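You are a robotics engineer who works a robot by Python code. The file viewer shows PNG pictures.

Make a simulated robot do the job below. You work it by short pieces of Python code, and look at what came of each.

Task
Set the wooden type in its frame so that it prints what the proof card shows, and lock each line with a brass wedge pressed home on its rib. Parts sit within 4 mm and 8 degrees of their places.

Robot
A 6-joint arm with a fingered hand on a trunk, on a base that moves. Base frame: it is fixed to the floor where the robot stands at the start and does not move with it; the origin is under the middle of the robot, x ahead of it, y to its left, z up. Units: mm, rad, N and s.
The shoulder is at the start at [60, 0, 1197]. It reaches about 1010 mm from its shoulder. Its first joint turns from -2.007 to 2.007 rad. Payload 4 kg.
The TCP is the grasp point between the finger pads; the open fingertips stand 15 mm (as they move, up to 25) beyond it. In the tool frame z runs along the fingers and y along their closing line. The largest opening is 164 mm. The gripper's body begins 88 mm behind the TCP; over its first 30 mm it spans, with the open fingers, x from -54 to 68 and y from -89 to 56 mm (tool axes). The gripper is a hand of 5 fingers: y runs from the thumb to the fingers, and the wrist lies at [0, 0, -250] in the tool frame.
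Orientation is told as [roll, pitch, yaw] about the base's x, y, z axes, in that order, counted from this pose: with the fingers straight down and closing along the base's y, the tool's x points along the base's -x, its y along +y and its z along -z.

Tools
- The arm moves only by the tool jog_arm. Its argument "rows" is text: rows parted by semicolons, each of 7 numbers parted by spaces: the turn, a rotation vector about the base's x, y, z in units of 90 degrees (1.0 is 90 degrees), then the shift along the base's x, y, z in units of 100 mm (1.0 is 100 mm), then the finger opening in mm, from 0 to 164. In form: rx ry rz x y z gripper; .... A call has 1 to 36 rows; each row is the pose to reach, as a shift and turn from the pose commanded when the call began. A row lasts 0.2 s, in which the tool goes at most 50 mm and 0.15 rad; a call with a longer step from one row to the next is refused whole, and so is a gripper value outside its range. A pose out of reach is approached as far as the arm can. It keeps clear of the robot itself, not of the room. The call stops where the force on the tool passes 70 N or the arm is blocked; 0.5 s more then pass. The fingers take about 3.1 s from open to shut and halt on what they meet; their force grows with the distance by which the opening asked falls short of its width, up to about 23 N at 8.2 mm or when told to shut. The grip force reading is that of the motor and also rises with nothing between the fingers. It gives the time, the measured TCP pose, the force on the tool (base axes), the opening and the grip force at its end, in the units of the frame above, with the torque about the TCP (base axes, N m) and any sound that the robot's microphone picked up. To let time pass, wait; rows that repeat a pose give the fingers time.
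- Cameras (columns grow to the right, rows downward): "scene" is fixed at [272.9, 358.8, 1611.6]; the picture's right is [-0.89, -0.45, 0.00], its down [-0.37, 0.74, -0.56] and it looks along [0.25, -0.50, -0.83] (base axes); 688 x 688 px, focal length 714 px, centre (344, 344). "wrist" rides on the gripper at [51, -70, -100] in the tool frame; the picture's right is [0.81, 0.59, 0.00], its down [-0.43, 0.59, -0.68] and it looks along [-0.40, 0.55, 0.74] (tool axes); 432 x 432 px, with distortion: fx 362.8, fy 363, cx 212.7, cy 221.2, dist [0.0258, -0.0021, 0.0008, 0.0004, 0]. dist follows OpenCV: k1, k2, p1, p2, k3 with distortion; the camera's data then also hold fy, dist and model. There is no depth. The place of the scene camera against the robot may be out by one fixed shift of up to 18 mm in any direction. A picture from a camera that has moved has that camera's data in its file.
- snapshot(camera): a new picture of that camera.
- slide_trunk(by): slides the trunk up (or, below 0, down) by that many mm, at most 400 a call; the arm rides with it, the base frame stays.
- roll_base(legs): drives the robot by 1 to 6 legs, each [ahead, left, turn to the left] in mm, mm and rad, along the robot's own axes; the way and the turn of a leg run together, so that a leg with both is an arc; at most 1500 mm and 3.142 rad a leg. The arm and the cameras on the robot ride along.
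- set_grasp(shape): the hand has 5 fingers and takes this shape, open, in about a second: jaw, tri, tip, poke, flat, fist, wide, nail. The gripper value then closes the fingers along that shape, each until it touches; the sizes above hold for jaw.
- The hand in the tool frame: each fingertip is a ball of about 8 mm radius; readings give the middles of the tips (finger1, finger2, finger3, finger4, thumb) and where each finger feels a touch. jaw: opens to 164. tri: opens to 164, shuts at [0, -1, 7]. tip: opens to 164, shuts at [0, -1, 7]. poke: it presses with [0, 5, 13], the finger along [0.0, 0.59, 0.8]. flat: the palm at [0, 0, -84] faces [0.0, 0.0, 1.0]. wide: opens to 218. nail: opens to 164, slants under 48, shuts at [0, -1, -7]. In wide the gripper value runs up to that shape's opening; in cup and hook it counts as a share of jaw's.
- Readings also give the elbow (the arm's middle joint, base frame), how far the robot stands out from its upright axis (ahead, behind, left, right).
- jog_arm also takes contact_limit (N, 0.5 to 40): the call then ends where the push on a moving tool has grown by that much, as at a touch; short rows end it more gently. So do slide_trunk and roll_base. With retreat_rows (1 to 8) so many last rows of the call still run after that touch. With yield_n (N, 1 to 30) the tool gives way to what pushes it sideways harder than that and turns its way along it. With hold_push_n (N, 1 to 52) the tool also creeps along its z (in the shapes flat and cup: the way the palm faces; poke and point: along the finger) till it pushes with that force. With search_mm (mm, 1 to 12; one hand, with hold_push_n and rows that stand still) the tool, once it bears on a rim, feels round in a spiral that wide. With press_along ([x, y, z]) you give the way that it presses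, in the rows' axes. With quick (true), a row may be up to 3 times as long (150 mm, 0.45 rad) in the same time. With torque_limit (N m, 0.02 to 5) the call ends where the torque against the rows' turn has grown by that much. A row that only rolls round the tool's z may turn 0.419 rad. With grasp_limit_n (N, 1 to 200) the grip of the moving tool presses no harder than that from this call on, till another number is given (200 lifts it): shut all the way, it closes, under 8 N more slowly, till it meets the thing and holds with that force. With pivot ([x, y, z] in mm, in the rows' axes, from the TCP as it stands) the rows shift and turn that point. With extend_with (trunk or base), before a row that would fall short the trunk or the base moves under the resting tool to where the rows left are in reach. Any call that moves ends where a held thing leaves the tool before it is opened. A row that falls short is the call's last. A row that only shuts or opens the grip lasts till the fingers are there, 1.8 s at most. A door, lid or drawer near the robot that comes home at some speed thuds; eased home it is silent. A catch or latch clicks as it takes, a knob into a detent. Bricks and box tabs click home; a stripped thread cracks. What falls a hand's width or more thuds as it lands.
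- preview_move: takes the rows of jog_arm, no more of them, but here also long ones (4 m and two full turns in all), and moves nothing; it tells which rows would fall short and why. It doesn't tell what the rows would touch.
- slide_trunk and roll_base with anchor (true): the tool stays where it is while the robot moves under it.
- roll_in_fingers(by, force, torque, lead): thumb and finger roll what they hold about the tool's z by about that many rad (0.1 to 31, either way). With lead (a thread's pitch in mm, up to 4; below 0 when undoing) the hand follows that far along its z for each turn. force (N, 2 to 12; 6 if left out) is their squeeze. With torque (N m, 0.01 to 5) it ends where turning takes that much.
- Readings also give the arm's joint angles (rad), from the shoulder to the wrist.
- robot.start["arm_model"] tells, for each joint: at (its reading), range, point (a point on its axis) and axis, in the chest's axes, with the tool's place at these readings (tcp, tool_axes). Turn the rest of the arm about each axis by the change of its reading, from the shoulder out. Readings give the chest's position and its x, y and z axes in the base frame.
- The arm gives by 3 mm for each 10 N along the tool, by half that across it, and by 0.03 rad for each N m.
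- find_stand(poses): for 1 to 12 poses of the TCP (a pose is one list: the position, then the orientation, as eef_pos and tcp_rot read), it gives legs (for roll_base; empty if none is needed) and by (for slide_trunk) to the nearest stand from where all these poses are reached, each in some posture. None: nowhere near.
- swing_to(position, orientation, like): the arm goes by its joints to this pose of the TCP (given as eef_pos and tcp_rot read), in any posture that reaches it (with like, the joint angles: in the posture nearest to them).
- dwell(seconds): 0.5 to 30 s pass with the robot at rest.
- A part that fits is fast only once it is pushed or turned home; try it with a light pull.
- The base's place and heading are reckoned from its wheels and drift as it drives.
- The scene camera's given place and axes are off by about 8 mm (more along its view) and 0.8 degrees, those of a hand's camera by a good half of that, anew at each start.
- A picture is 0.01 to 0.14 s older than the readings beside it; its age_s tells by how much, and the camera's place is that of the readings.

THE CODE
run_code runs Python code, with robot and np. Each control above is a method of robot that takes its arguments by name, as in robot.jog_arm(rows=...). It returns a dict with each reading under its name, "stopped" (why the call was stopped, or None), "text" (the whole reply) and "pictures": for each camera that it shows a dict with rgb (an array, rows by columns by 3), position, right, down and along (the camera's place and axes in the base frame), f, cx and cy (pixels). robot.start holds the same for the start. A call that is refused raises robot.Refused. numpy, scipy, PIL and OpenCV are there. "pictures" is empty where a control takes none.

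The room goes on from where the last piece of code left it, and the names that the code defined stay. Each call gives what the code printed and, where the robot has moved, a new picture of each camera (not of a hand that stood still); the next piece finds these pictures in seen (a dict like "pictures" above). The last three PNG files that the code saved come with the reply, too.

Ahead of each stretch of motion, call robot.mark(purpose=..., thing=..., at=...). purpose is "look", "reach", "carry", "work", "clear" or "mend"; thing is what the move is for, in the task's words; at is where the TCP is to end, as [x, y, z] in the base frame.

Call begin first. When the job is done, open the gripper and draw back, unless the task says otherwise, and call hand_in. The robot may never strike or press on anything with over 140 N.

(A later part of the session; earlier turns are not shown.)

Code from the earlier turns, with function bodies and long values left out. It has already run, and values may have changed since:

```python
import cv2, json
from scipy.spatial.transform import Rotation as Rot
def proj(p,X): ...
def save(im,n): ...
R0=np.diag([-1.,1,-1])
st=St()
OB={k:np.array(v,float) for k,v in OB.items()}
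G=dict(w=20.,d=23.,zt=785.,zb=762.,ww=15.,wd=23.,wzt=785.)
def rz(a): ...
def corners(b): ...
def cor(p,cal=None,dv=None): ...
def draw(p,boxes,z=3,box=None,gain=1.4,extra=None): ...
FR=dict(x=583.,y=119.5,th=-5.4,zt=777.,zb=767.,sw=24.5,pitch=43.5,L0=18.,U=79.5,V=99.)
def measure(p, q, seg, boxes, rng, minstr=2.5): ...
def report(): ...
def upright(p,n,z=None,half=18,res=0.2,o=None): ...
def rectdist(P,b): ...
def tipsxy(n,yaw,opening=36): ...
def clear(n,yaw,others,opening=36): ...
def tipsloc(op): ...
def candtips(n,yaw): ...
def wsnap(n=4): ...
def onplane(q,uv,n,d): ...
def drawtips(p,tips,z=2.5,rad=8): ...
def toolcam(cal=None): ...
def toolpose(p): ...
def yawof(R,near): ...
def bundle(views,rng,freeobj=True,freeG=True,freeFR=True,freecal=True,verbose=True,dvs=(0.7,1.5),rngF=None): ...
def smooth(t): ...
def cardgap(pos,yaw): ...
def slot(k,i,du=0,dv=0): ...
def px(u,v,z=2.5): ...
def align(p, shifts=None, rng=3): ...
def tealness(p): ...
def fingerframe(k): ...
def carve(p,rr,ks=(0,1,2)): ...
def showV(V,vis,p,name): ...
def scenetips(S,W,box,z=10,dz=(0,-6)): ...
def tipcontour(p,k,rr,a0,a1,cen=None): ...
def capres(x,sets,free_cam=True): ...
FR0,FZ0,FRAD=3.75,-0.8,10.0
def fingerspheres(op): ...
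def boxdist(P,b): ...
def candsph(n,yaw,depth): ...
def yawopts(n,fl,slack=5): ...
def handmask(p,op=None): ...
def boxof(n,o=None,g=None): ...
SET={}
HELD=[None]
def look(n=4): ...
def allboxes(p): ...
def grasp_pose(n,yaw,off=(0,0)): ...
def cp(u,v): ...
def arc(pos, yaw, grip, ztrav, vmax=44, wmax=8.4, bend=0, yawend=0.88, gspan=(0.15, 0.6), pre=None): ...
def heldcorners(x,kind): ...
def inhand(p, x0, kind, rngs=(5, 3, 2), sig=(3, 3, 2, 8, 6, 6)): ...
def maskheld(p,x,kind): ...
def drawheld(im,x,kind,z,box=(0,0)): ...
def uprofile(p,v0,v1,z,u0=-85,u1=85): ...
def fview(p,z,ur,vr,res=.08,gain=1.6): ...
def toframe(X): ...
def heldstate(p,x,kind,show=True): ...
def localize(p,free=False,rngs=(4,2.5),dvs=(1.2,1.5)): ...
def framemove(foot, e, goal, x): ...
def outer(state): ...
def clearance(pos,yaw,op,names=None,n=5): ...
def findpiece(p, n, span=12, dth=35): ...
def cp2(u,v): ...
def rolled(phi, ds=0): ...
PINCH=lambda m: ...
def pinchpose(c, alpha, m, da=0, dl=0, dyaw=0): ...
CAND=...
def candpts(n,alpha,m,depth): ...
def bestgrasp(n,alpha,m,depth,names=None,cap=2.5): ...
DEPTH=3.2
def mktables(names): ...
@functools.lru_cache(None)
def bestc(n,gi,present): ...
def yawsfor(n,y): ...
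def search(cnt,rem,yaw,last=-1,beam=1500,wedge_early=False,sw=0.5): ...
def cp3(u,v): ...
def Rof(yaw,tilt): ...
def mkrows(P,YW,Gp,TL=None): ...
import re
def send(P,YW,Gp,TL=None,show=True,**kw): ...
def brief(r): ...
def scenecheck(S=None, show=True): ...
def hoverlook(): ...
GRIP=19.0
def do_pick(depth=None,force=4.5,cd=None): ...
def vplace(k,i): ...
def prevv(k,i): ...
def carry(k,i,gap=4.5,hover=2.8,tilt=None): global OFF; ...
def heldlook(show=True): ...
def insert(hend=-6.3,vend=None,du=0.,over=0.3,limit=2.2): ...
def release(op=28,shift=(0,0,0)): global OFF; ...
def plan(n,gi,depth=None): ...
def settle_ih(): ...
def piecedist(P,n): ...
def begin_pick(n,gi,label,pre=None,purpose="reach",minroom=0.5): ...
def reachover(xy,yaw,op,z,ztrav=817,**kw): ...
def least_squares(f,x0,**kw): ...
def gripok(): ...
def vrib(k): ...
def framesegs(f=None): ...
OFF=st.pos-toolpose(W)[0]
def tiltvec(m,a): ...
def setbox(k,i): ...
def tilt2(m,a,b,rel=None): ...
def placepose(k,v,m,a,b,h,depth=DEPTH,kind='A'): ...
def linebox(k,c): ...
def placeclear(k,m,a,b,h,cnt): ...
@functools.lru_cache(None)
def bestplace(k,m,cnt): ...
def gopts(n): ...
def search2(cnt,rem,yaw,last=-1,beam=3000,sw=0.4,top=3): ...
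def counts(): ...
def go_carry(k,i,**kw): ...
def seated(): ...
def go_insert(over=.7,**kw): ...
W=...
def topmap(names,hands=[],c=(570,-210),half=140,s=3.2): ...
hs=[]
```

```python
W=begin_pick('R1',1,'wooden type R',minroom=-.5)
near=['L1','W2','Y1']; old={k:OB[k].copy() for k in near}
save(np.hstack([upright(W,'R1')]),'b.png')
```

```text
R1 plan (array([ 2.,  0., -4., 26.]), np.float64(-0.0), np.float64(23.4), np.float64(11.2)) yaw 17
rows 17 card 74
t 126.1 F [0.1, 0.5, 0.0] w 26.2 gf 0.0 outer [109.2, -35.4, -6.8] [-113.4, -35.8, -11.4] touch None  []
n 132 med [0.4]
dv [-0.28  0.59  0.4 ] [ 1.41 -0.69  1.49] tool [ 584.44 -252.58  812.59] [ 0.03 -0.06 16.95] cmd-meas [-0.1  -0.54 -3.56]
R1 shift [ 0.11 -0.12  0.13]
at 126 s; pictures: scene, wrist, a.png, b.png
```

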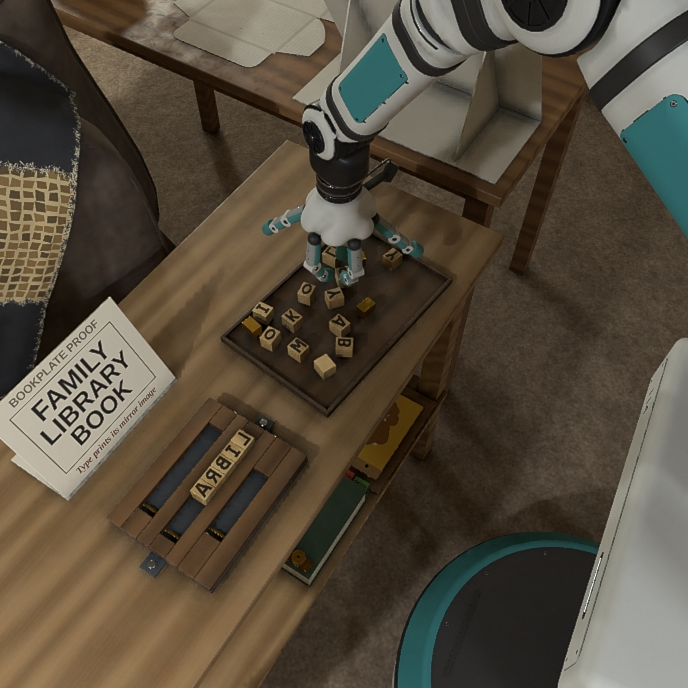

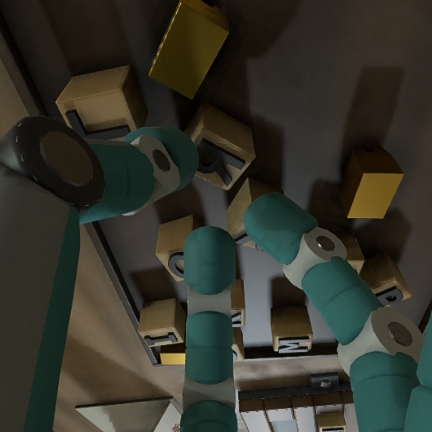

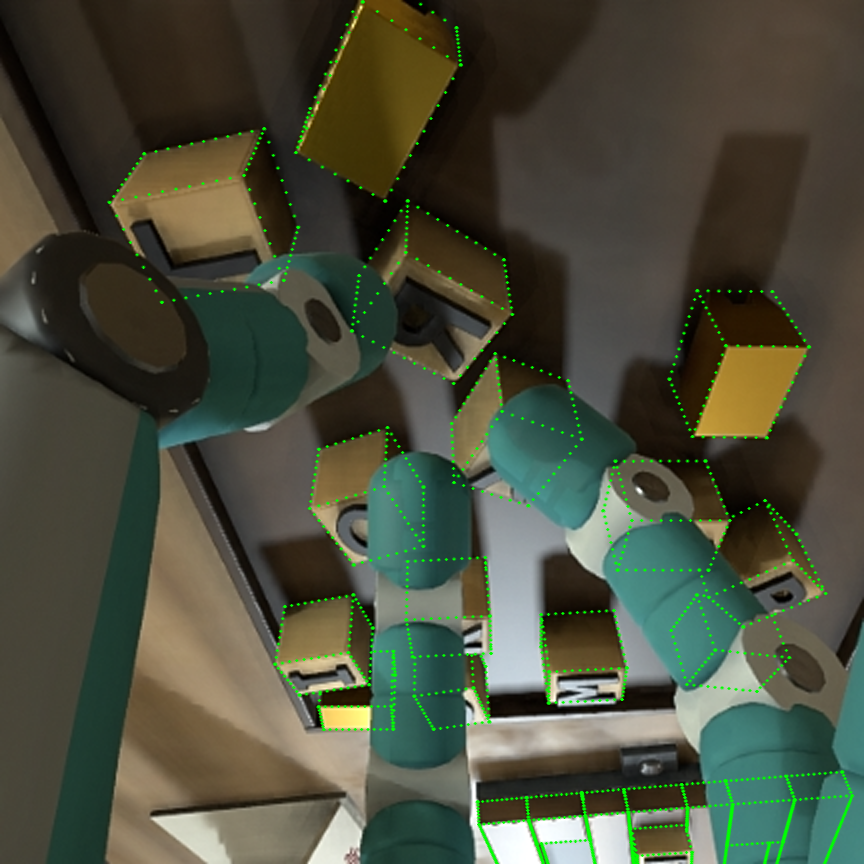

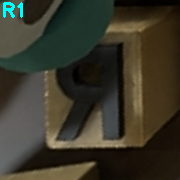

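```python
W=do_pick()
if W is not None and gripok():
    settle_ih(); W=go_carry(1,5)
```

```text
descend (np.float64(2.5), np.float64(-1.0), np.float64(-2.0)) room -0.2
t 127.6 F [-0.9, -0.4, -0.6] w 26.2 gf 0.2 outer [109.2, -35.4, -6.8] [-113.4, -35.8, -11.4] touch None  []
t 128.5 F [-0.8, 0.8, 0.1] w 23.9 gf 4.5 outer [105.2, -34.3, -3.8] [-103.7, -34.0, -3.4] touch [None, [8.6, 10.1, 6.0], [-2.8, 10.8, 4.6], None, [1.8, -12.3, 5.3]]  []
inhand [  3.55   0.33  -4.2  -71.35  -0.13  -1.8 ] n 25 med 0.11
expected [  4.65  -0.69  -4.   -72.     0.     0.  ]
n 73 med [0.34]
dv [ 0.09 -0.24 -0.26] [ 1.12 -0.88  1.  ] tool [ 583.32 -253.5   789.41] [ 0.08  0.03 18.33] cmd-meas [-0.2  -0.71 -2.65]
place (0.645, (5, 0, -4), (99, 1.2, 3.7, 15.1))
rows 20 card 31
t 133.4 F [0.2, 0.3, 0.7] w 23.9 gf 4.2 outer [95.9, -31.9, 1.6] [-95.6, -30.5, 1.1] touch [None, [9.2, 9.8, 5.5], [-2.7, 9.7, 5.0], None, [1.3, -12.6, 5.5]]  []
inhand [  3.74  -0.33  -4.56 -70.24  -0.44  -1.03] n 26 med 0.17
n 61 med [0.47]
dv [ 0.1  -0.5  -0.26] [-0.8  -0.58 -0.8 ] tool [582.19 157.11 804.88] [-1.35  4.54 65.71] cmd-meas [ 0.71 -0.74 -1.6 ]
foot u,v,h [ 0.01 34.45  2.54] top [-0.31 36.31 23.22] turn [-5.17 -0.76  1.47]
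at 133 s; pictures: scene, wrist, a.png
```

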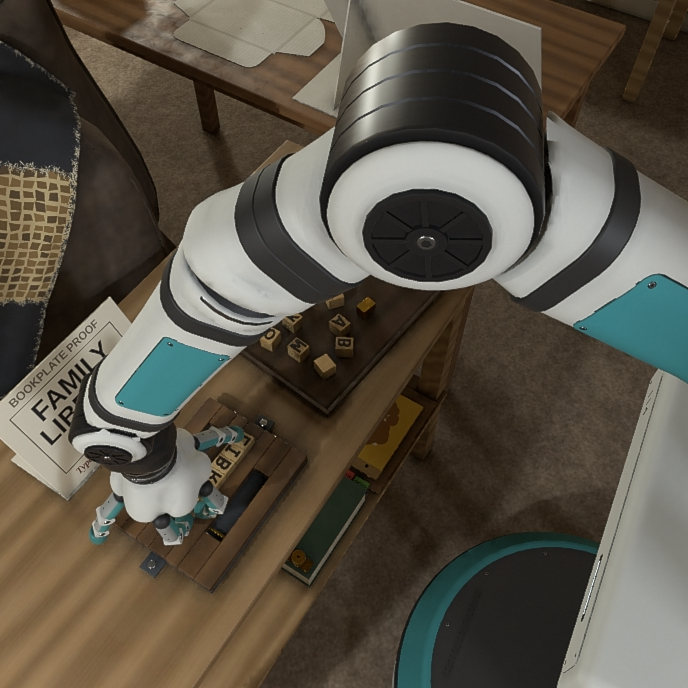

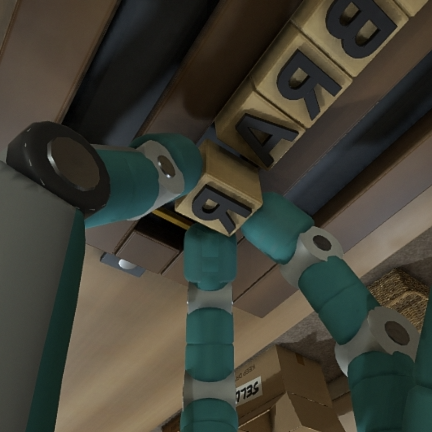

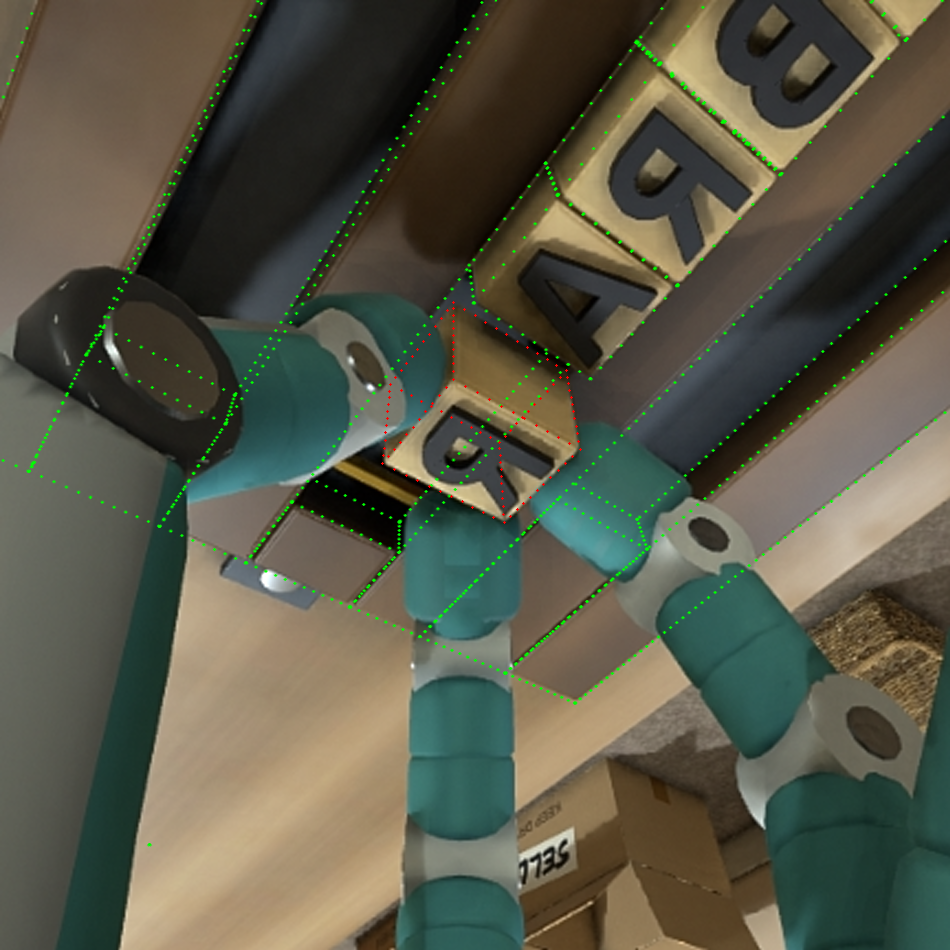

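```python
W=go_insert()
if seated(): W=release(31)
```

```text
t 135.5 F [-0.7, -0.1, -0.9] w 23.7 gf 4.5 outer [95.9, -31.9, 1.6] [-95.6, -30.5, 1.1] touch [None, [8.8, 10.2, 6.9], [-2.1, 10.5, 4.9], None, [2.2, -11.0, 6.9]] STOP stopped in row 7: the force on the tool changed by as much as was aske []
rows 7
inhand [  3.89   0.09  -4.5  -70.03   1.1   -0.85] n 21 med 0.21
n 52 med [0.48]
dv [-0.88 -0.    0.45] [-0.2  -0.56 -0.33] tool [582.18 154.05 797.79] [-1.54  5.03 64.23] cmd-meas [ 1.02  1.25 -0.39]
foot u,v,h [-0.33 31.83 -4.6 ] top [-0.54 33.34 16.11] turn [-4.15 -0.58  0.2 ]
t 137.0 F [-0.1, -0.6, -0.4] w 30.9 gf 0.0 outer [112.7, -35.9, -9.9] [-111.0, -35.8, -9.1] touch None  []
n 74 med [0.67]
dv [-0.65  0.11  0.78] [-0.51 -0.9   0.02] tool [582.4  154.12 798.2 ] [-1.57  5.03 64.27] cmd-meas [ 0.8   1.18 -0.8 ]
R1 set at u,v [ 0.34 30.92] wanted 0 30.5 turn -3.5
at 137 s; pictures: scene, wrist, a.png, c.png
```

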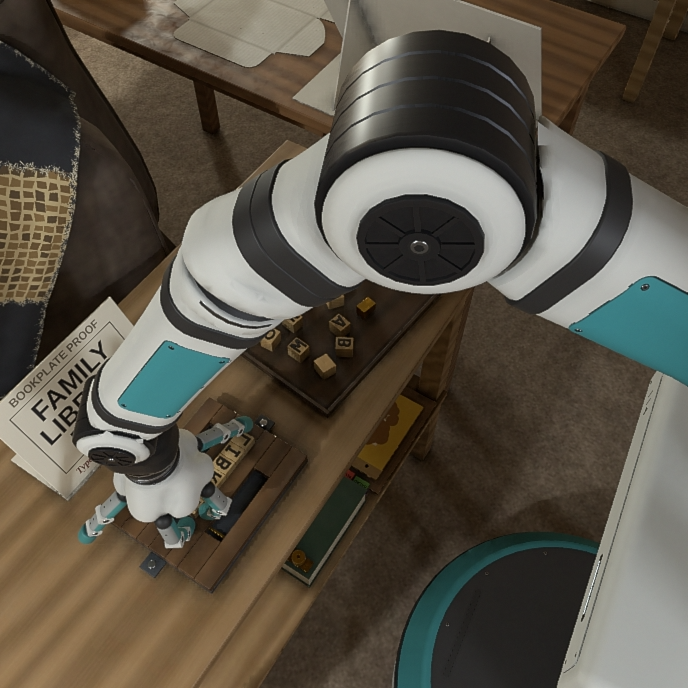

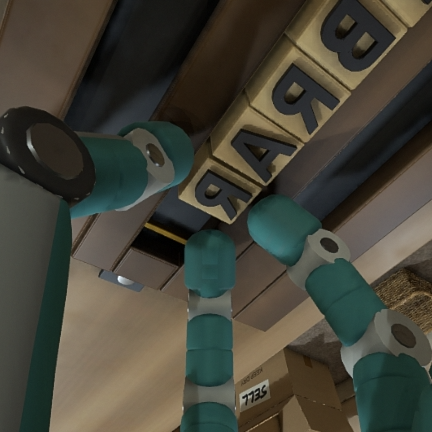

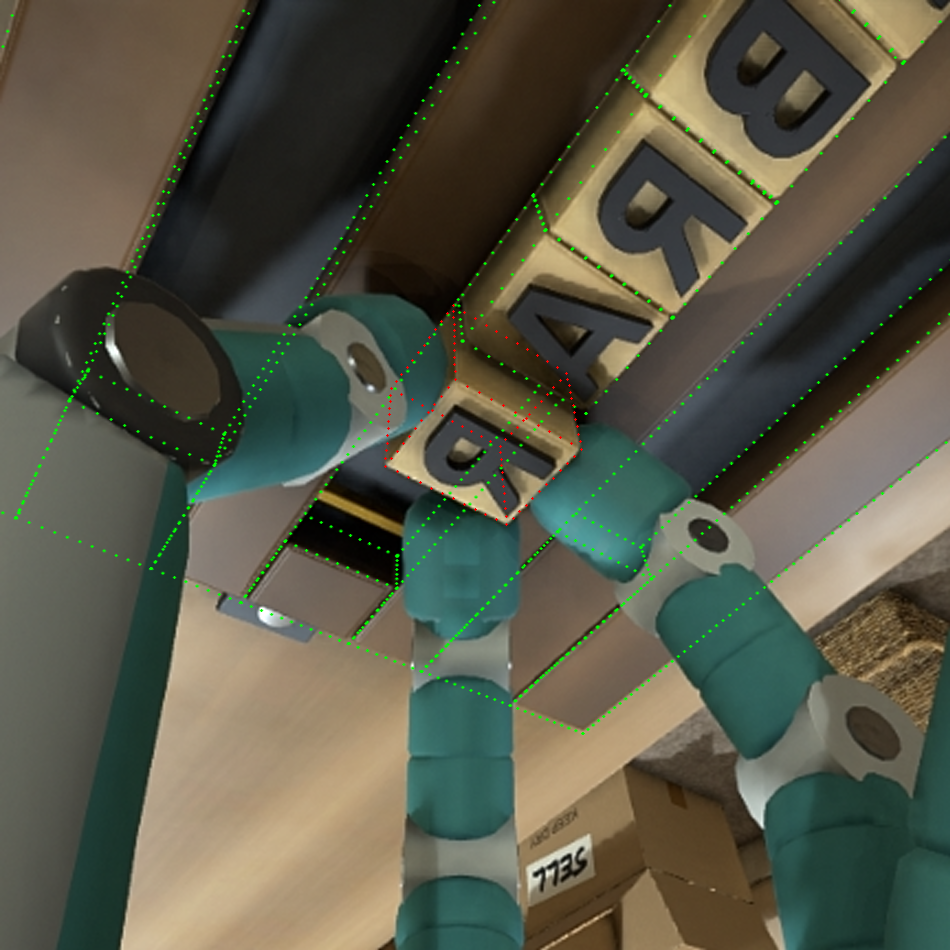

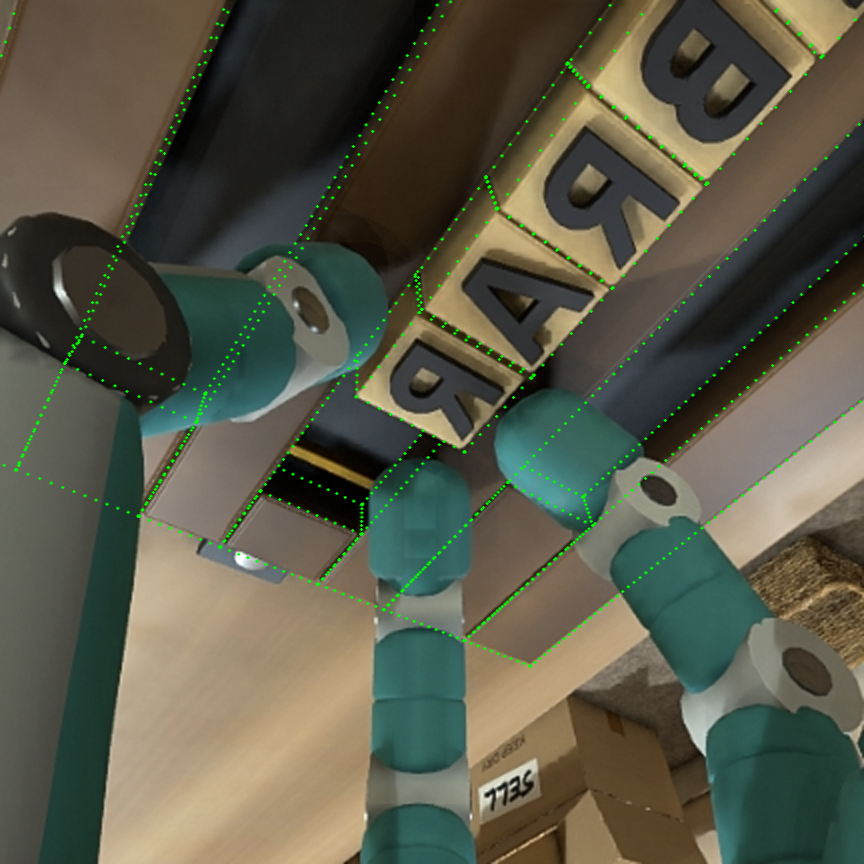

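```python
S=scenecheck(); 
def plane(p,z,xr,yr,res=.25,gain=1.5,step=20):
    q=cor(p); xs=np.arange(xr[1],xr[0],-res); ys=np.arange(yr[1],yr[0],-res); Y_,X_=np.meshgrid(ys,xs)
    uv=proj(q,np.stack([X_,Y_,0*X_+z],-1)).astype(np.float32)
    im=(np.clip(cv2.remap(p['f32'],uv[...,0],uv[...,1],cv2.INTER_CUBIC)/255*gain,0,1)**.8*255).astype(np.uint8)
    for x in np.arange(np.ceil(xr[0]/step)*step,xr[1],step):
        r_=int(round((xr[1]-x)/res)); cv2.putText(im,'%d'%x,(0,r_+4),0,.45,(0,255,255))
        for y in np.arange(np.ceil(yr[0]/step)*step,yr[1],step): cv2.circle(im,(int(round((yr[1]-y)/res)),r_),2,(0,255,255),-1)
    for y in np.arange(np.ceil(yr[0]/step)*step,yr[1],step): cv2.putText(im,'%d'%y,(int(round((yr[1]-y)/res))-12,12),0,.45,(0,255,255))
    return im
save(plane(S,769.5,(360,580),(-150,110)),'a.png')
print(robot.start['arm_model'])
print(st.last['text'])
```

```text
weak in scene: {'W1': np.int64(3), 'I1': np.int64(0), 'K': np.int64(3), 'O2': 0, 'L1': np.int64(0), 'Y1': np.int64(1), 'R1': np.int64(0), 'W2': np.int64(0), 'R2': np.int64(3), 'Y2': np.int64(1), 'A2': np.int64(0), 'L2': np.int64(3)}
{'at': [1.08176, 0.36373, 0.0, 1.81497, 0.0, 0.96307, -2.65255], 'range': [[-1.95477, 1.95477], [-0.31416, 2.70526], [0.0, 0.0], [0.03491, 2.56563], [-2.86234, 2.86234], [-1.41372, 1.41372], [-3.00197, 3.00197]], 'point': [[59.4, 0.8, -99.6], [59.4, 0.9, 0.4], [77.0, -32.3, 99.3], [135.3, -141.8, 316.3], [195.7, -255.2, 274.6], [301.8, -454.5, 117.8], [301.8, -454.6, 47.8]], 'axis': [[0.0005, -0.0007, -1.0], [0.8828, 0.4698, 0.0001], [0.0, 0.0, 0.0], [0.8828, 0.4698, 0.0001], [0.386, -0.7251, -0.5703], [0.8827, 0.4699, 0.0001], [0.0005, -0.0008, -1.0]], 'slides': [False, False, False, False, False, False, False], 'tcp': [301.9, -454.7, -132.2], 'tool_axes': [[-1.0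, -0.0001, -0.0005], [-0.0001, 1.0, -0.0008], [0.0005, -0.0008, -1.0]]}
t: 137.0
eef_pos: [583.2, 155.3, 797.5]
tcp_rot: [-0.025, 0.083, 1.124]
force: [-0.1, -0.6, -0.4]
mean force: [-0.11, 0.12, -0.25]
wrist_torque: [0.03, -0.03, 0.02]
width: 30.9
gripper_force: 0.0
shape: tip
fingertips: [[112.7, -35.9, -9.9], [12.4, 19.3, 6.8], [-13.7, 18.0, 6.1], [-111.0, -35.8, -9.1], [0.3, -23.6, 5.6]]
joint angles: [-0.321, 0.941, 0.0, 1.651, -0.138, 0.592, -2.258]
elbow: [351.5, 97.6, 1370.9]
joints allow a turn about the tool's z of: [5.236, -0.698]
trunk travel left (down, up): [-725.0, 265.0]
robot x, y, heading: [1.9, 0.6, -0.0]
stands out: [677.0, 308.0, 308.0, 308.0]
chest position: [2.3, 2.3, 1196.6]
chest axes: [[1.0, 0.0, -0.0019], [0.0, 1.0, -0.0016], [0.0019, 0.0016, 1.0]]
at 137 s; pictures: a.png
```

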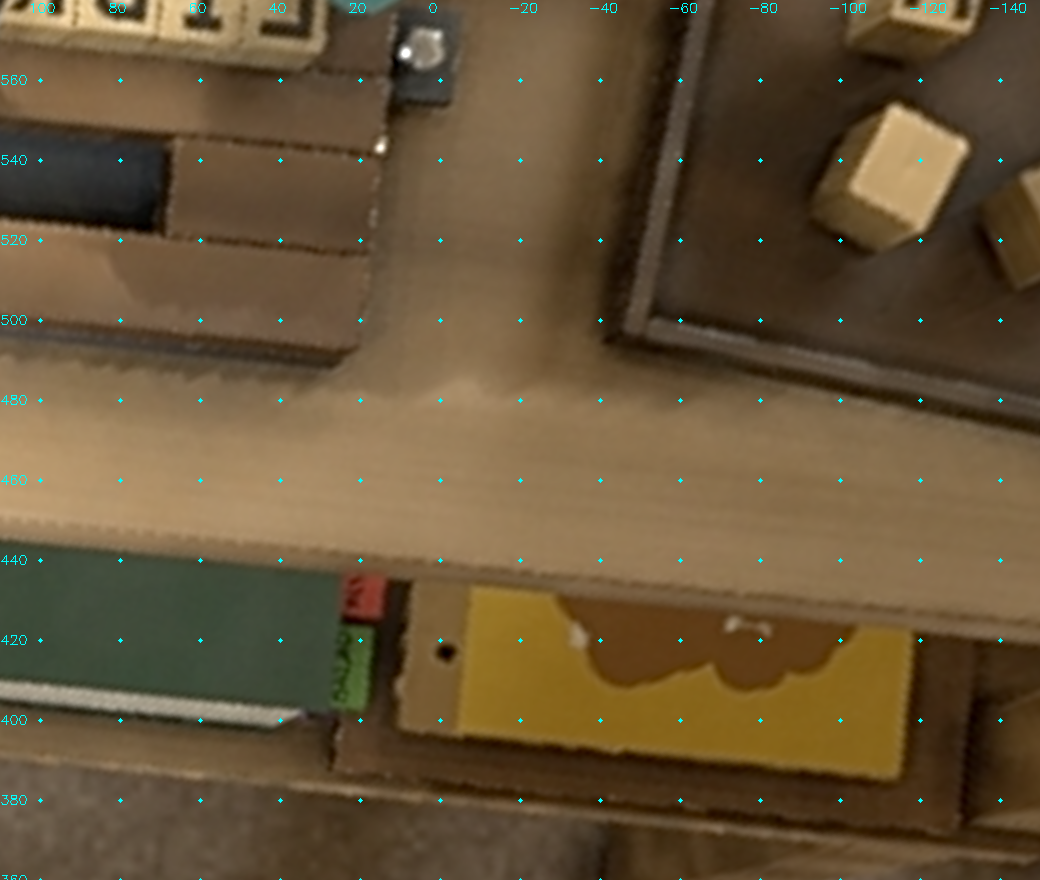

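```python
AM=robot.start['arm_model']; JI=[0,1,3,4,5,6]
def fk(q):
    R=np.array(AM['tool_axes']).T.copy(); p=np.array(AM['tcp'],float)
    for j in JI[::-1]:
        Rj=Rot.from_rotvec(np.array(AM['axis'][j])/np.linalg.norm(AM['axis'][j])*(q[j]-AM['at'][j])).as_matrix(); c=np.array(AM['point'][j])
        p=Rj@(p-c)+c; R=Rj@R
    return p+[2.3,1,1196.5],R
def ik(p,R,q0):
    def res(x):
        q=np.zeros(7); q[JI]=x; p1,R1=fk(q); return np.r_[p1-p,200*Rot.from_matrix(R1@R.T).as_rotvec(),.3*(x-np.array(q0)[JI])]
    s=least_squares(res,np.array(q0)[JI]); q=np.zeros(7); q[JI]=s.x; return q
qn=[float(x) for x in re.search(r'joint angles: \[(.*?)\]',st.last['text']).group(1).split(',')]
print(fk(qn)[0],st.last['eef_pos'])
def leanR(yaw,t):   # m=+1: lean about the pinch axis, the spare finger's side goes up
    return Rof(yaw,np.array([-.309,.951,0])*t)
print(leanR(-162,60)[:,2])
for az in (-35,-28,-20,-6,0,10,16,22,28):
    out=[]
    for t in (56,61):
        q=ik(np.array([466,-15,792.]),leanR(-162+az,t),[0,1.3,0,2.4,0,-1.3,1.2]); out.append(np.round(q,2))
    print(az,*out)
print(ik(np.array([466,-15,815.]),leanR(-162,0),[0,.7,0,2.1,0,.2,1.2]))
```

```text
[583.16 154.82 799.93] [583.2, 155.3, 797.5]
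[ 0.87 -0.   -0.5 ]
-35 [-0.41  1.07  0.    2.35  0.89 -1.14  1.52] [-0.45  1.14  0.    2.32  0.94 -1.23  1.54]
-28 [-0.35  1.09  0.    2.39  0.72 -1.21  1.52] [-0.39  1.15  0.    2.36  0.77 -1.32  1.55]
-20 [-0.25  1.1   0.    2.42  0.51 -1.31  1.48] [-0.28  1.18  0.    2.4   0.55 -1.42  1.51]
-6 [-0.03  1.12  0.    2.46  0.11 -1.41  1.31] [-0.03  1.2   0.    2.43  0.12 -1.55  1.32]
0 [ 0.08  1.12  0.    2.46 -0.07 -1.42  1.22] [ 0.09  1.2   0.    2.43 -0.08 -1.55  1.21]
10 [ 0.26  1.11  0.    2.44 -0.36 -1.36  1.08] [ 0.28  1.19  0.    2.42 -0.4  -1.49  1.06]
16 [ 0.35  1.1   0.    2.42 -0.53 -1.3   1.03] [ 0.38  1.17  0.    2.39 -0.57 -1.41  1.  ]
22 [ 0.42  1.09  0.    2.39 -0.69 -1.23  1.  ] [ 0.46  1.16  0.    2.37 -0.73 -1.34  0.97]
28 [ 0.48  1.08  0.    2.36 -0.84 -1.16  0.99] [ 0.51  1.14  0.    2.33 -0.89 -1.26  0.97]
[0.04 0.7  0.   2.17 0.   0.28 1.21]
at 137 s; pictures: none, as the robot has not moved
```

```python
def reachover(xy,yaw,op,z,ztrav=817,tilt=None,**kw):
    P,Y,Gp=arc(np.r_[xy,z]+OFF,yaw,op,ztrav+OFF[2],**kw); tl=np.zeros(3) if tilt is None else tilt
    TL=[st.tilt+(tl-st.tilt)*smooth((a-2)/max(2,len(P)*.5)) for a in range(len(P))]
    print('rows',len(P),'card',round(min(cardgap(p,y) for p,y in zip(P,Y))))
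    return send(P,Y,Gp,TL)
def begin_pick(n,gi,label,pre=None,purpose="reach",minroom=0.5,tilt=None,yawhint=None):
    al,m,pt=gopts(n)[gi]; cd=bestgrasp(n,al,m,DEPTH); xy,yaw=pinchpose(OB[n],al,m,*cd[0][:3]); ys=yawsfor(n,yaw); yaw=min(ys,key=lambda y:abs(y-(st.yaw if yawhint is None else yawhint)))
    print(n,'plan',cd,'yaw',round(yaw))
    if cd[1]<minroom: print('no room, not moving'); return None
    st.job=dict(n=n,gi=gi,al=al,m=m,pt=pt,cd=cd[0],label=label)
    robot.mark(purpose=purpose,thing=label,at=[*xy,G['zt']-4])
    far=np.linalg.norm(xy-(st.pos-OFF)[:2])>30
    r=reachover(xy,yaw,cd[0][3],G['zt']+16.5,817 if far else 809,pre=pre,tilt=tilt)
    return hoverlook()
OFF=np.array([.5,.3,-2.])
W=begin_pick('F',1,'wooden type F',purpose='mend',tilt=3.5*np.array([-.309,.951,0]))
```

```text
F plan (array([  2. ,   4. , -12. ,  27.5]), np.float64(1.1), np.float64(2.6), np.float64(-7.5)) yaw 68
rows 12 card 70
t 139.8 F [0.1, -1.0, 0.4] w 26.9 gf 0.0 outer [112.7, -36.4, -11.4] [-108.5, -34.9, -6.9] touch None  []
n 41 med [0.43]
dv [-0.42 -1.1   0.61] [ 0.81 -0.08 -0.48] tool [ 523.37 -113.27  811.66] [ 1.21  3.02 67.6 ] cmd-meas [ 1.25  1.99 -2.85]
F shift [ 0.68 -0.25  2.27]
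at 140 s; pictures: scene, wrist, a.png
```

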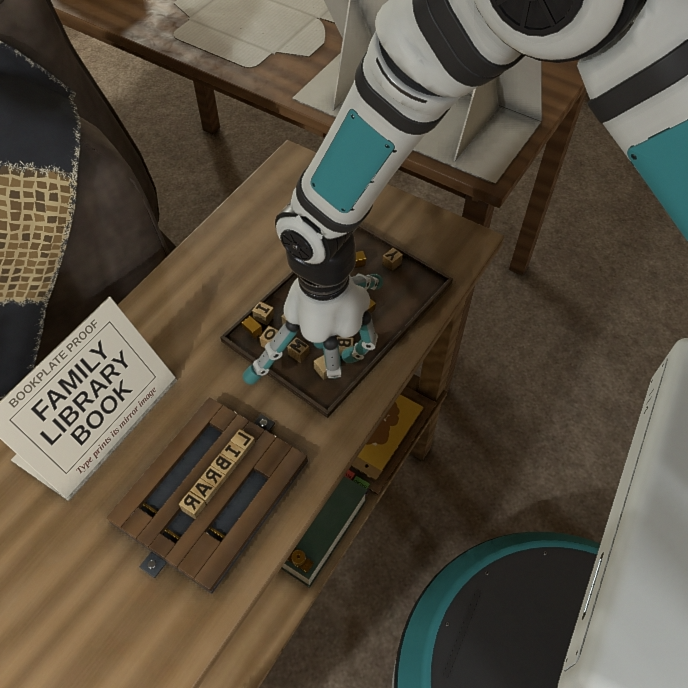

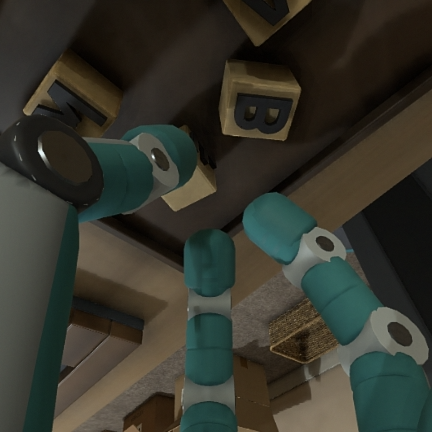

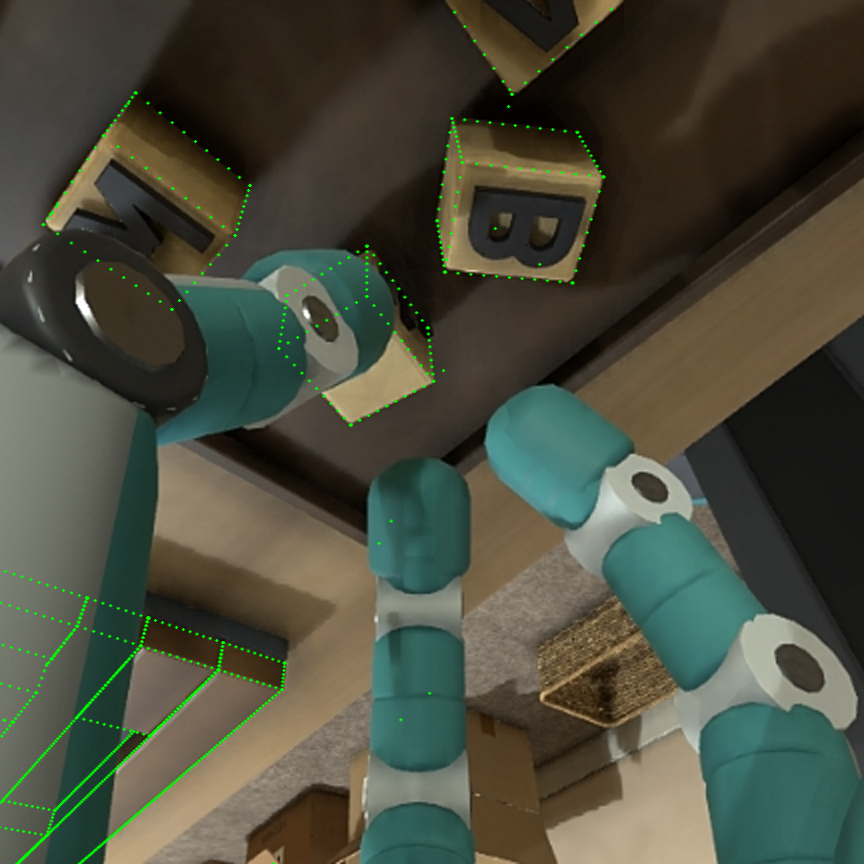

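```python
n='F'; T,R=toolpose(st.W); op=st.last['width']; al=OB[n][2]+180; m=1; print(OB[n],yawof(R,st.yaw),st.yaw)
res_=[]
for depth in (3.2,4,5):
  z=boxof(n)[6]-depth+FZ0; best=None
  for da in np.arange(-4,4.1,.5):
    for dl in np.arange(-1,5.1,1):
        xy,yaw=pinchpose(OB[n],al,m,da,dl,68.6-(al-72)); Rr=Rof(yaw,st.tilt); P=fingerspheres(op)@Rr.T+np.r_[xy,z]
        c=[min(piecedist(P[f],k).min() for k in ('F','M','B2'))-FRAD for f in range(3)]
        res_.append((depth,dl,da,round(min(c),1),np.round(c,1).tolist(),round(piecedist(outer(1)@Rr.T+np.r_[xy,z],'W3').min()-FRAD,1)))
for depth in (3.2,4,5):
    for dl in range(-1,6): print(max([r for r in res_ if r[0]==depth and r[1]==dl],key=lambda r:r[3]))
```

```text
[ 531.51 -104.46  -26.1 ] [ 1.21  3.01 67.6 ] 67.63468727050494
(3.2, np.float64(-1.0), np.float64(4.0), np.float64(-2.0), [5.8, 4.2, -2.0], np.float64(-2.9))
(3.2, np.float64(0.0), np.float64(4.0), np.float64(-1.7), [6.5, 4.2, -1.7], np.float64(-2.9))
(3.2, np.float64(1.0), np.float64(4.0), np.float64(-1.3), [7.2, 4.2, -1.3], np.float64(-2.9))
(3.2, np.float64(2.0), np.float64(3.5), np.float64(-0.9), [7.7, 3.7, -0.9], np.float64(-2.9))
(3.2, np.float64(3.0), np.float64(3.0), np.float64(-0.5), [8.1, 3.2, -0.5], np.float64(-2.9))
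(3.2, np.float64(4.0), np.float64(2.5), np.float64(-0.1), [8.7, 2.7, -0.1], np.float64(-2.9))
(3.2, np.float64(5.0), np.float64(2.0), np.float64(0.5), [9.3, 2.2, 0.5], np.float64(-2.9))
(4, np.float64(-1.0), np.float64(4.0), np.float64(-2.6), [5.8, 4.2, -2.6], np.float64(-3.7))
(4, np.float64(0.0), np.float64(4.0), np.float64(-2.2), [6.5, 4.2, -2.2], np.float64(-3.7))
(4, np.float64(1.0), np.float64(4.0), np.float64(-1.7), [7.2, 4.2, -1.7], np.float64(-3.7))
(4, np.float64(2.0), np.float64(4.0), np.float64(-1.3), [8.0, 4.2, -1.3], np.float64(-3.7))
(4, np.float64(3.0), np.float64(3.5), np.float64(-0.8), [8.4, 3.7, -0.8], np.float64(-3.7))
(4, np.float64(4.0), np.float64(3.0), np.float64(-0.3), [9.0, 3.2, -0.3], np.float64(-3.7))
(4, np.float64(5.0), np.float64(2.0), np.float64(0.2), [9.3, 2.2, 0.2], np.float64(-3.7))
(5, np.float64(-1.0), np.float64(4.0), np.float64(-3.2), [5.8, 4.2, -3.2], np.float64(-4.7))
(5, np.float64(0.0), np.float64(4.0), np.float64(-2.8), [6.5, 4.2, -2.8], np.float64(-4.7))
(5, np.float64(1.0), np.float64(4.0), np.float64(-2.3), [7.2, 4.2, -2.3], np.float64(-4.7))
(5, np.float64(2.0), np.float64(4.0), np.float64(-1.7), [8.0, 4.2, -1.7], np.float64(-4.7))
(5, np.float64(3.0), np.float64(3.5), np.float64(-1.3), [8.4, 3.7, -1.3], np.float64(-4.7))
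(5, np.float64(4.0), np.float64(3.0), np.float64(-0.8), [9.0, 3.2, -0.8], np.float64(-4.7))
(5, np.float64(5.0), np.float64(2.5), np.float64(-0.1), [9.5, 2.7, -0.1], np.float64(-4.7))
at 140 s; pictures: none, as the robot has not moved
```

```python
def joints(r=None): return np.array([float(x) for x in re.search(r'joint angles: \[(.*?)\]',(r or st.last)['text']).group(1).split(',')])
print(joints(), re.search(r'joints allow.*',st.last['text']).group(0))
for t in (3.5,5,6):
  for yaw in (68,74,78,82):
    print(t,yaw,np.round(ik(np.array([524,-111,791.]),leanR(yaw,t),joints()),2))
rows,_=mkrows([st.pos+[0,0,-5],st.pos+[0,0,-18]],[74,80],[27.5]*2,[4.5*np.array([-.309,.951,0])]*2)
print(robot.preview_move(rows=rows)['text'])
```

```text
[ 0.21  0.8   0.    1.91 -0.1   0.46 -2.87] joints allow a turn about the tool's z of: [5.76, -0.175]
3.5 68 [ 0.21  0.86  0.    1.89 -0.13  0.43 -2.85]
3.5 74 [ 0.21  0.85  0.    1.9  -0.14  0.42 -2.94]
3.5 78 [ 0.21  0.85  0.    1.9  -0.14  0.41 -3.01]
3.5 82 [ 0.21  0.85  0.    1.9  -0.15  0.41 -3.07]
5 68 [ 0.2   0.86  0.    1.88 -0.18  0.45 -2.8 ]
5 74 [ 0.2   0.86  0.    1.89 -0.19  0.44 -2.89]
5 78 [ 0.2   0.86  0.    1.89 -0.2   0.43 -2.95]
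5 82 [ 0.2   0.85  0.    1.9  -0.21  0.42 -3.01]
6 68 [ 0.19  0.87  0.    1.87 -0.2   0.46 -2.76]
6 74 [ 0.19  0.86  0.    1.88 -0.22  0.45 -2.85]
6 78 [ 0.19  0.86  0.    1.89 -0.23  0.44 -2.91]
6 82 [ 0.19  0.86  0.    1.89 -0.24  0.43 -2.97]
every row is in reach
fingertips at the last pose, as now bent (base frame): [[542.0, -229.0, 810.0], [505.0, -122.0, 787.0], [508.0, -97.0, 784.0], [577.0, -11.0, 790.0], [546.0, -117.0, 784.0]]
at 140 s; pictures: scene, wrist
```

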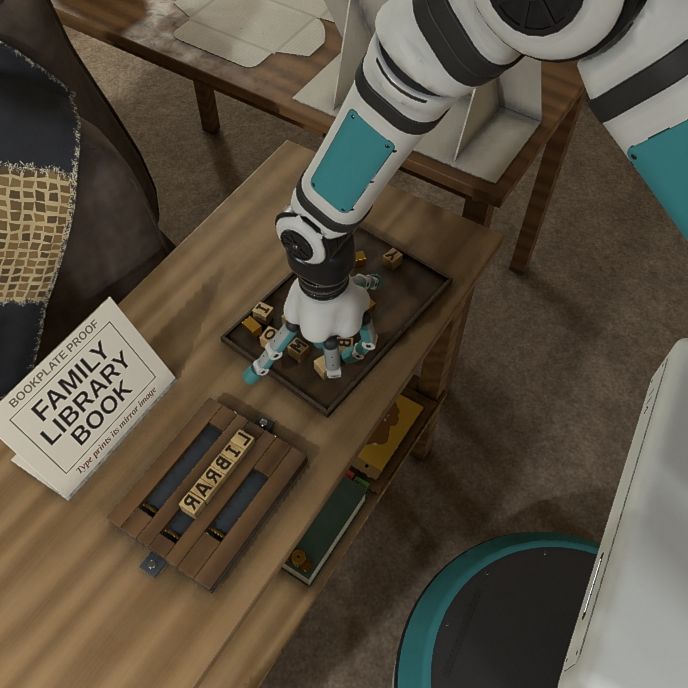

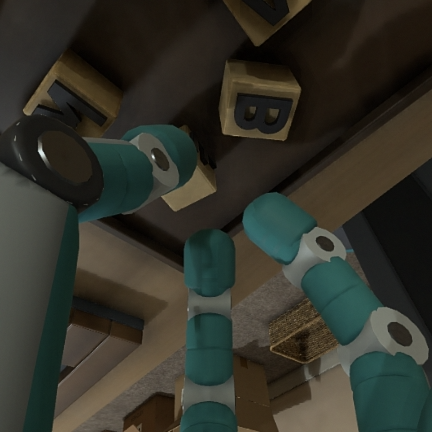

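```python
TLV=np.array([-.309,.951,0])
for yaw_ in (70,74,78):
  for dl in (3,4,5,6):
    out=[]
    for da in np.arange(-4,4.1,.25):
        z=boxof(n)[6]-3.2+FZ0; xy,yaw=pinchpose(OB[n],al,m,da,dl,yaw_-(al-72)); Rr=Rof(yaw,4.5*TLV); P=fingerspheres(op)@Rr.T+np.r_[xy,z]
        c=[min(piecedist(P[f],k).min() for k in ('F','M','B2'))-FRAD for f in range(3)]
        lat=((P[:,0,:]-np.r_[OB[n][:2],0])@rz(al))[:,1]
        out.append((round(min(c),1),da,np.round(c,1).tolist(),np.round(lat,1).tolist(),round(min(piecedist(outer(1)@Rr.T+np.r_[xy,z],k).min() for k in ('W3','A1','Y1'))-FRAD,1)))
    print(yaw_,dl,max(out))
```

```text
70 3 (np.float64(-1.0), np.float64(3.75), [8.6, 4.1, -1.0], [25.5, -3.9, 6.0], np.float64(-1.4))
70 4 (np.float64(-0.6), np.float64(3.25), [9.2, 3.6, -0.6], [26.5, -2.9, 7.0], np.float64(-1.4))
70 5 (np.float64(-0.1), np.float64(2.75), [9.7, 3.1, -0.1], [27.5, -1.9, 8.0], np.float64(-1.4))
70 6 (np.float64(0.5), np.float64(2.25), [10.4, 2.6, 0.5], [28.5, -0.9, 9.0], np.float64(-1.4))
74 3 (np.float64(-2.0), np.float64(4.0), [8.9, 4.8, -2.0], [26.7, -2.4, 4.2], np.float64(-1.4))
74 4 (np.float64(-1.6), np.float64(4.0), [9.8, 4.8, -1.6], [27.7, -1.4, 5.2], np.float64(-1.4))
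74 5 (np.float64(-1.1), np.float64(4.0), [10.7, 4.8, -1.1], [28.7, -0.4, 6.2], np.float64(-1.4))
74 6 (np.float64(-0.7), np.float64(3.5), [10.2, 4.3, -0.7], [29.7, 0.6, 7.2], np.float64(-1.4))
78 3 (np.float64(-2.4), np.float64(4.0), [9.2, 5.1, -2.4], [27.9, -0.8, 2.5], np.float64(-1.4))
78 4 (np.float64(-2.3), np.float64(4.0), [9.8, 5.1, -2.3], [28.9, 0.2, 3.5], np.float64(-1.4))
78 5 (np.float64(-2.0), np.float64(4.0), [9.2, 5.1, -2.0], [29.9, 1.2, 4.5], np.float64(-1.4))
78 6 (np.float64(-1.6), np.float64(4.0), [8.6, 5.1, -1.6], [30.9, 2.2, 5.5], np.float64(-1.4))
at 140 s; pictures: none, as the robot has not moved
```

```python
_hc=heldcorners
def heldcorners(x,kind):
    if kind!='Z': return _hc(x,kind)
    d,w,h=G['d'],G['zt']-G['zb'],G['w']; c=corners((0,0,0,d,w,-h,0))
    Rb=R0@rz(x[3])@Rot.from_euler('xy',x[4:6],degrees=True).as_matrix()
    return c@Rb.T+x[:3],Rb,(d,w,h)
T,R=toolpose(st.W); ym=yawof(R,st.yaw)[2]; z=boxof(n)[6]-3.4+FZ0
xy,yaw=pinchpose(OB[n],al,m,1.9,7,72-(al-72)); P=fingerspheres(op)@Rof(yaw,4.5*TLV).T+np.r_[xy,z]
print([round(min(piecedist(P[f],k).min() for k in ('F','M','B2'))-FRAD,1) for f in range(3)])
d=np.r_[xy,z]-T; p0=st.pos.copy(); y0=st.yaw; dy=yaw-ym
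robot.mark(purpose='mend',thing='wooden type F',at=[*xy,z])
r=send([p0+d*[1,1,.25],p0+d*[1,1,.55],p0+d*[1,1,.8],p0+d*[1,1,.93],p0+d],[y0+dy*.7]+[y0+dy]*4,[st.grip]*5,[4.5*TLV]*5,contact_limit=3)
if not r['stopped']:
    xy2,yaw2=pinchpose(OB[n],al,m,3.2,3.5,75.5-(al-72)); sh=np.r_[xy2-xy,0]; p0=st.pos.copy(); y0=st.yaw; dy=yaw2-yaw
    r=send([p0+sh*.5,p0+sh,p0+sh],[y0+dy*.5,y0+dy,y0+dy],[24,GRIP,GRIP],grasp_limit_n=4.5)
    HELD[0]='F'; W=look(4); st.W=W
    x0=np.r_[(PINCH(m)-R0.T@rz(72)@[0,3.5,0])[:2],-3.4+FZ0,75,0,0]
    x0[4]=4.5 if False else 0
    st.IH=inhand(W,x0,'Z',sig=(3,3,1,8,6,6)); maskheld(W,st.IH,'Z'); localize(W,False,(3,2))
    save(drawheld(draw(W,[boxof('M'),boxof('B2')],5,(110,90,310,290)),st.IH,'Z',5,(110,90)),'a.png')
    T,R=toolpose(W); c,Rb,_=heldcorners(st.IH,'Z'); print(np.round(c@R.T+T,1), Rot.from_matrix(R@Rb).as_euler('xyz',degrees=True))
```

```text
[np.float64(9.4), np.float64(2.5), np.float64(0.2)]
t 141.3 F [0.3, 0.0, -0.2] w 26.9 gf 0.0 outer [112.7, -36.4, -11.4] [-108.5, -34.9, -6.9] touch None  []
t 142.3 F [-0.2, -0.3, -0.2] w 24.0 gf 4.6 outer [107.1, -35.0, -6.4] [-105.8, -34.1, -4.6] touch [None, None, [-9.7, 11.3, 5.9], None, [-2.3, -10.8, 6.4]]  []
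inhand [-10.08  -1.56  -5.4   74.5   -2.28  -2.97] n 16 med 0.33
n 33 med [0.43]
dv [ 0.63 -0.07  1.4 ] [ 0.66 -0.28 -0.22] tool [ 524.71 -111.12  787.84] [ 1.77  4.33 75.74] cmd-meas [ 1.26  1.74 -1.42]
[[ 513.5 -104.4  793.6]
 [ 534.1 -116.4  792.1]
 [ 544.4  -98.4  791.3]
 [ 523.9  -86.5  792.7]
 [ 512.1 -104.6  773.9]
 [ 532.6 -116.5  772.4]
 [ 543.   -98.5  771.5]
 [ 522.4  -86.6  773. ]] [  2.37  -3.5  149.91]
at 142 s; pictures: scene, wrist, a.png
```

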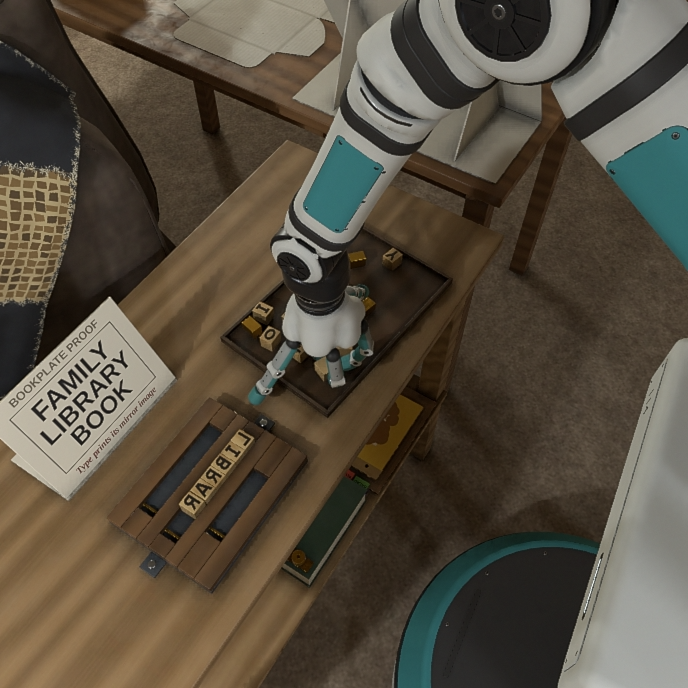

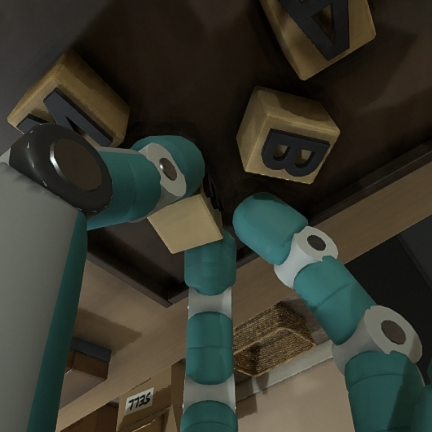

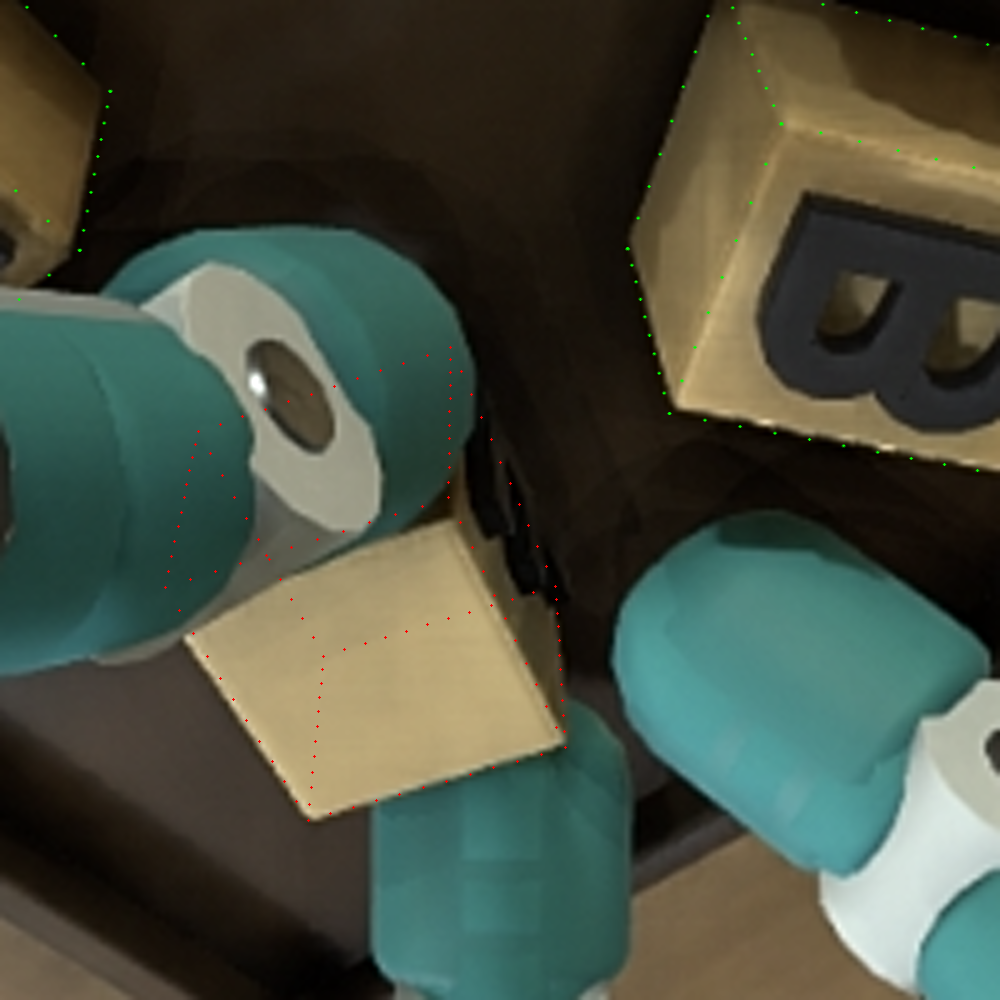

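```python
T,R=toolpose(st.W); OFF=st.pos-T
# the piece still lies flat, which fixes its tilt in the hand
RB=R.T@rz(150.5); c,Rb,_=heldcorners(st.IH,'Z'); TOPB=st.IH[:3].copy(); TOPB[2]+=-.5
PIV=TOPB+RB@np.array([0,-10.4,-19.8]); print('pivot edge in tool',PIV,'world',R@PIV+T)
EDGE0=np.array([438,-15.]); NRM=rz(-5.87)[:2,0]
tb=EDGE0+NRM*200; TBOX=(tb[0],tb[1],-5.87,400,900,700,769.5)
def finalpose(az,t,y,dist,h=0):
    Rt=rz(az-90)@Rot.from_euler('x',t,degrees=True).as_matrix()@RB.T
    e=EDGE0+np.array([.103,1])*(y+15)+NRM*dist
    return np.r_[e,769.5+h]-Rt@PIV,Rt
def handpts(op): return np.r_[fingerspheres(op).reshape(-1,3)],np.r_[outer(0),outer(1),[[-96,-32,-6],[-93,-31,-4.5]]]
for az,y in ((14,-60),(18,-60),(14,-75)):
  for t in (56,59):
    p,Rt=finalpose(az,t,y,36); q=ik(p+OFF,Rt,[0,1.2,0,2.4,-.6,-1.3,1.0]); A_,O_=handpts(24); A2_,_=handpts(34)
    print(az,y,t,np.round(p,1),np.round(q,2),'pinch',round(boxdist(A_@Rt.T+p,TBOX).min()-10,1),round(boxdist(A2_@Rt.T+p,TBOX).min()-10,1),'outer',np.round(boxdist(O_@Rt.T+p,TBOX)[[2,6,8,9]]-10,1))
```

```text
pivot edge in tool [-21.58  -4.88  12.99] world [534.1  -92.33 773.11]
14 -60 56 [468.5 -62.8 795.1] [ 0.52  1.15  0.    2.37 -0.66 -1.34  1.04] pinch 8.8 7.2 outer [25.1  9.1  8.2  5.5]
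14 -60 59 [467.2 -63.1 795.1] [ 0.55  1.19  0.    2.35 -0.69 -1.41  1.02] pinch 8.5 6.9 outer [21.7  6.   5.2  2.6]
18 -60 56 [468.4 -62.8 795.1] [ 0.57  1.14  0.    2.35 -0.77 -1.29  1.03] pinch 8.8 7.2 outer [23.6  8.   7.3  4.6]
18 -60 59 [467.1 -63.2 795.1] [ 0.59  1.18  0.    2.33 -0.8  -1.35  1.01] pinch 8.5 6.9 outer [20.4  5.1  4.3  1.8]
14 -75 56 [466.9 -77.8 795.1] [ 0.58  1.14  0.    2.36 -0.72 -1.32  1.04] pinch 8.8 7.2 outer [25.1  9.1  8.3  5.5]
14 -75 59 [465.6 -78.1 795.1] [ 0.61  1.18  0.    2.34 -0.75 -1.38  1.02] pinch 8.5 6.9 outer [21.7  6.   5.3  2.6]
at 142 s; pictures: none, as the robot has not moved
```

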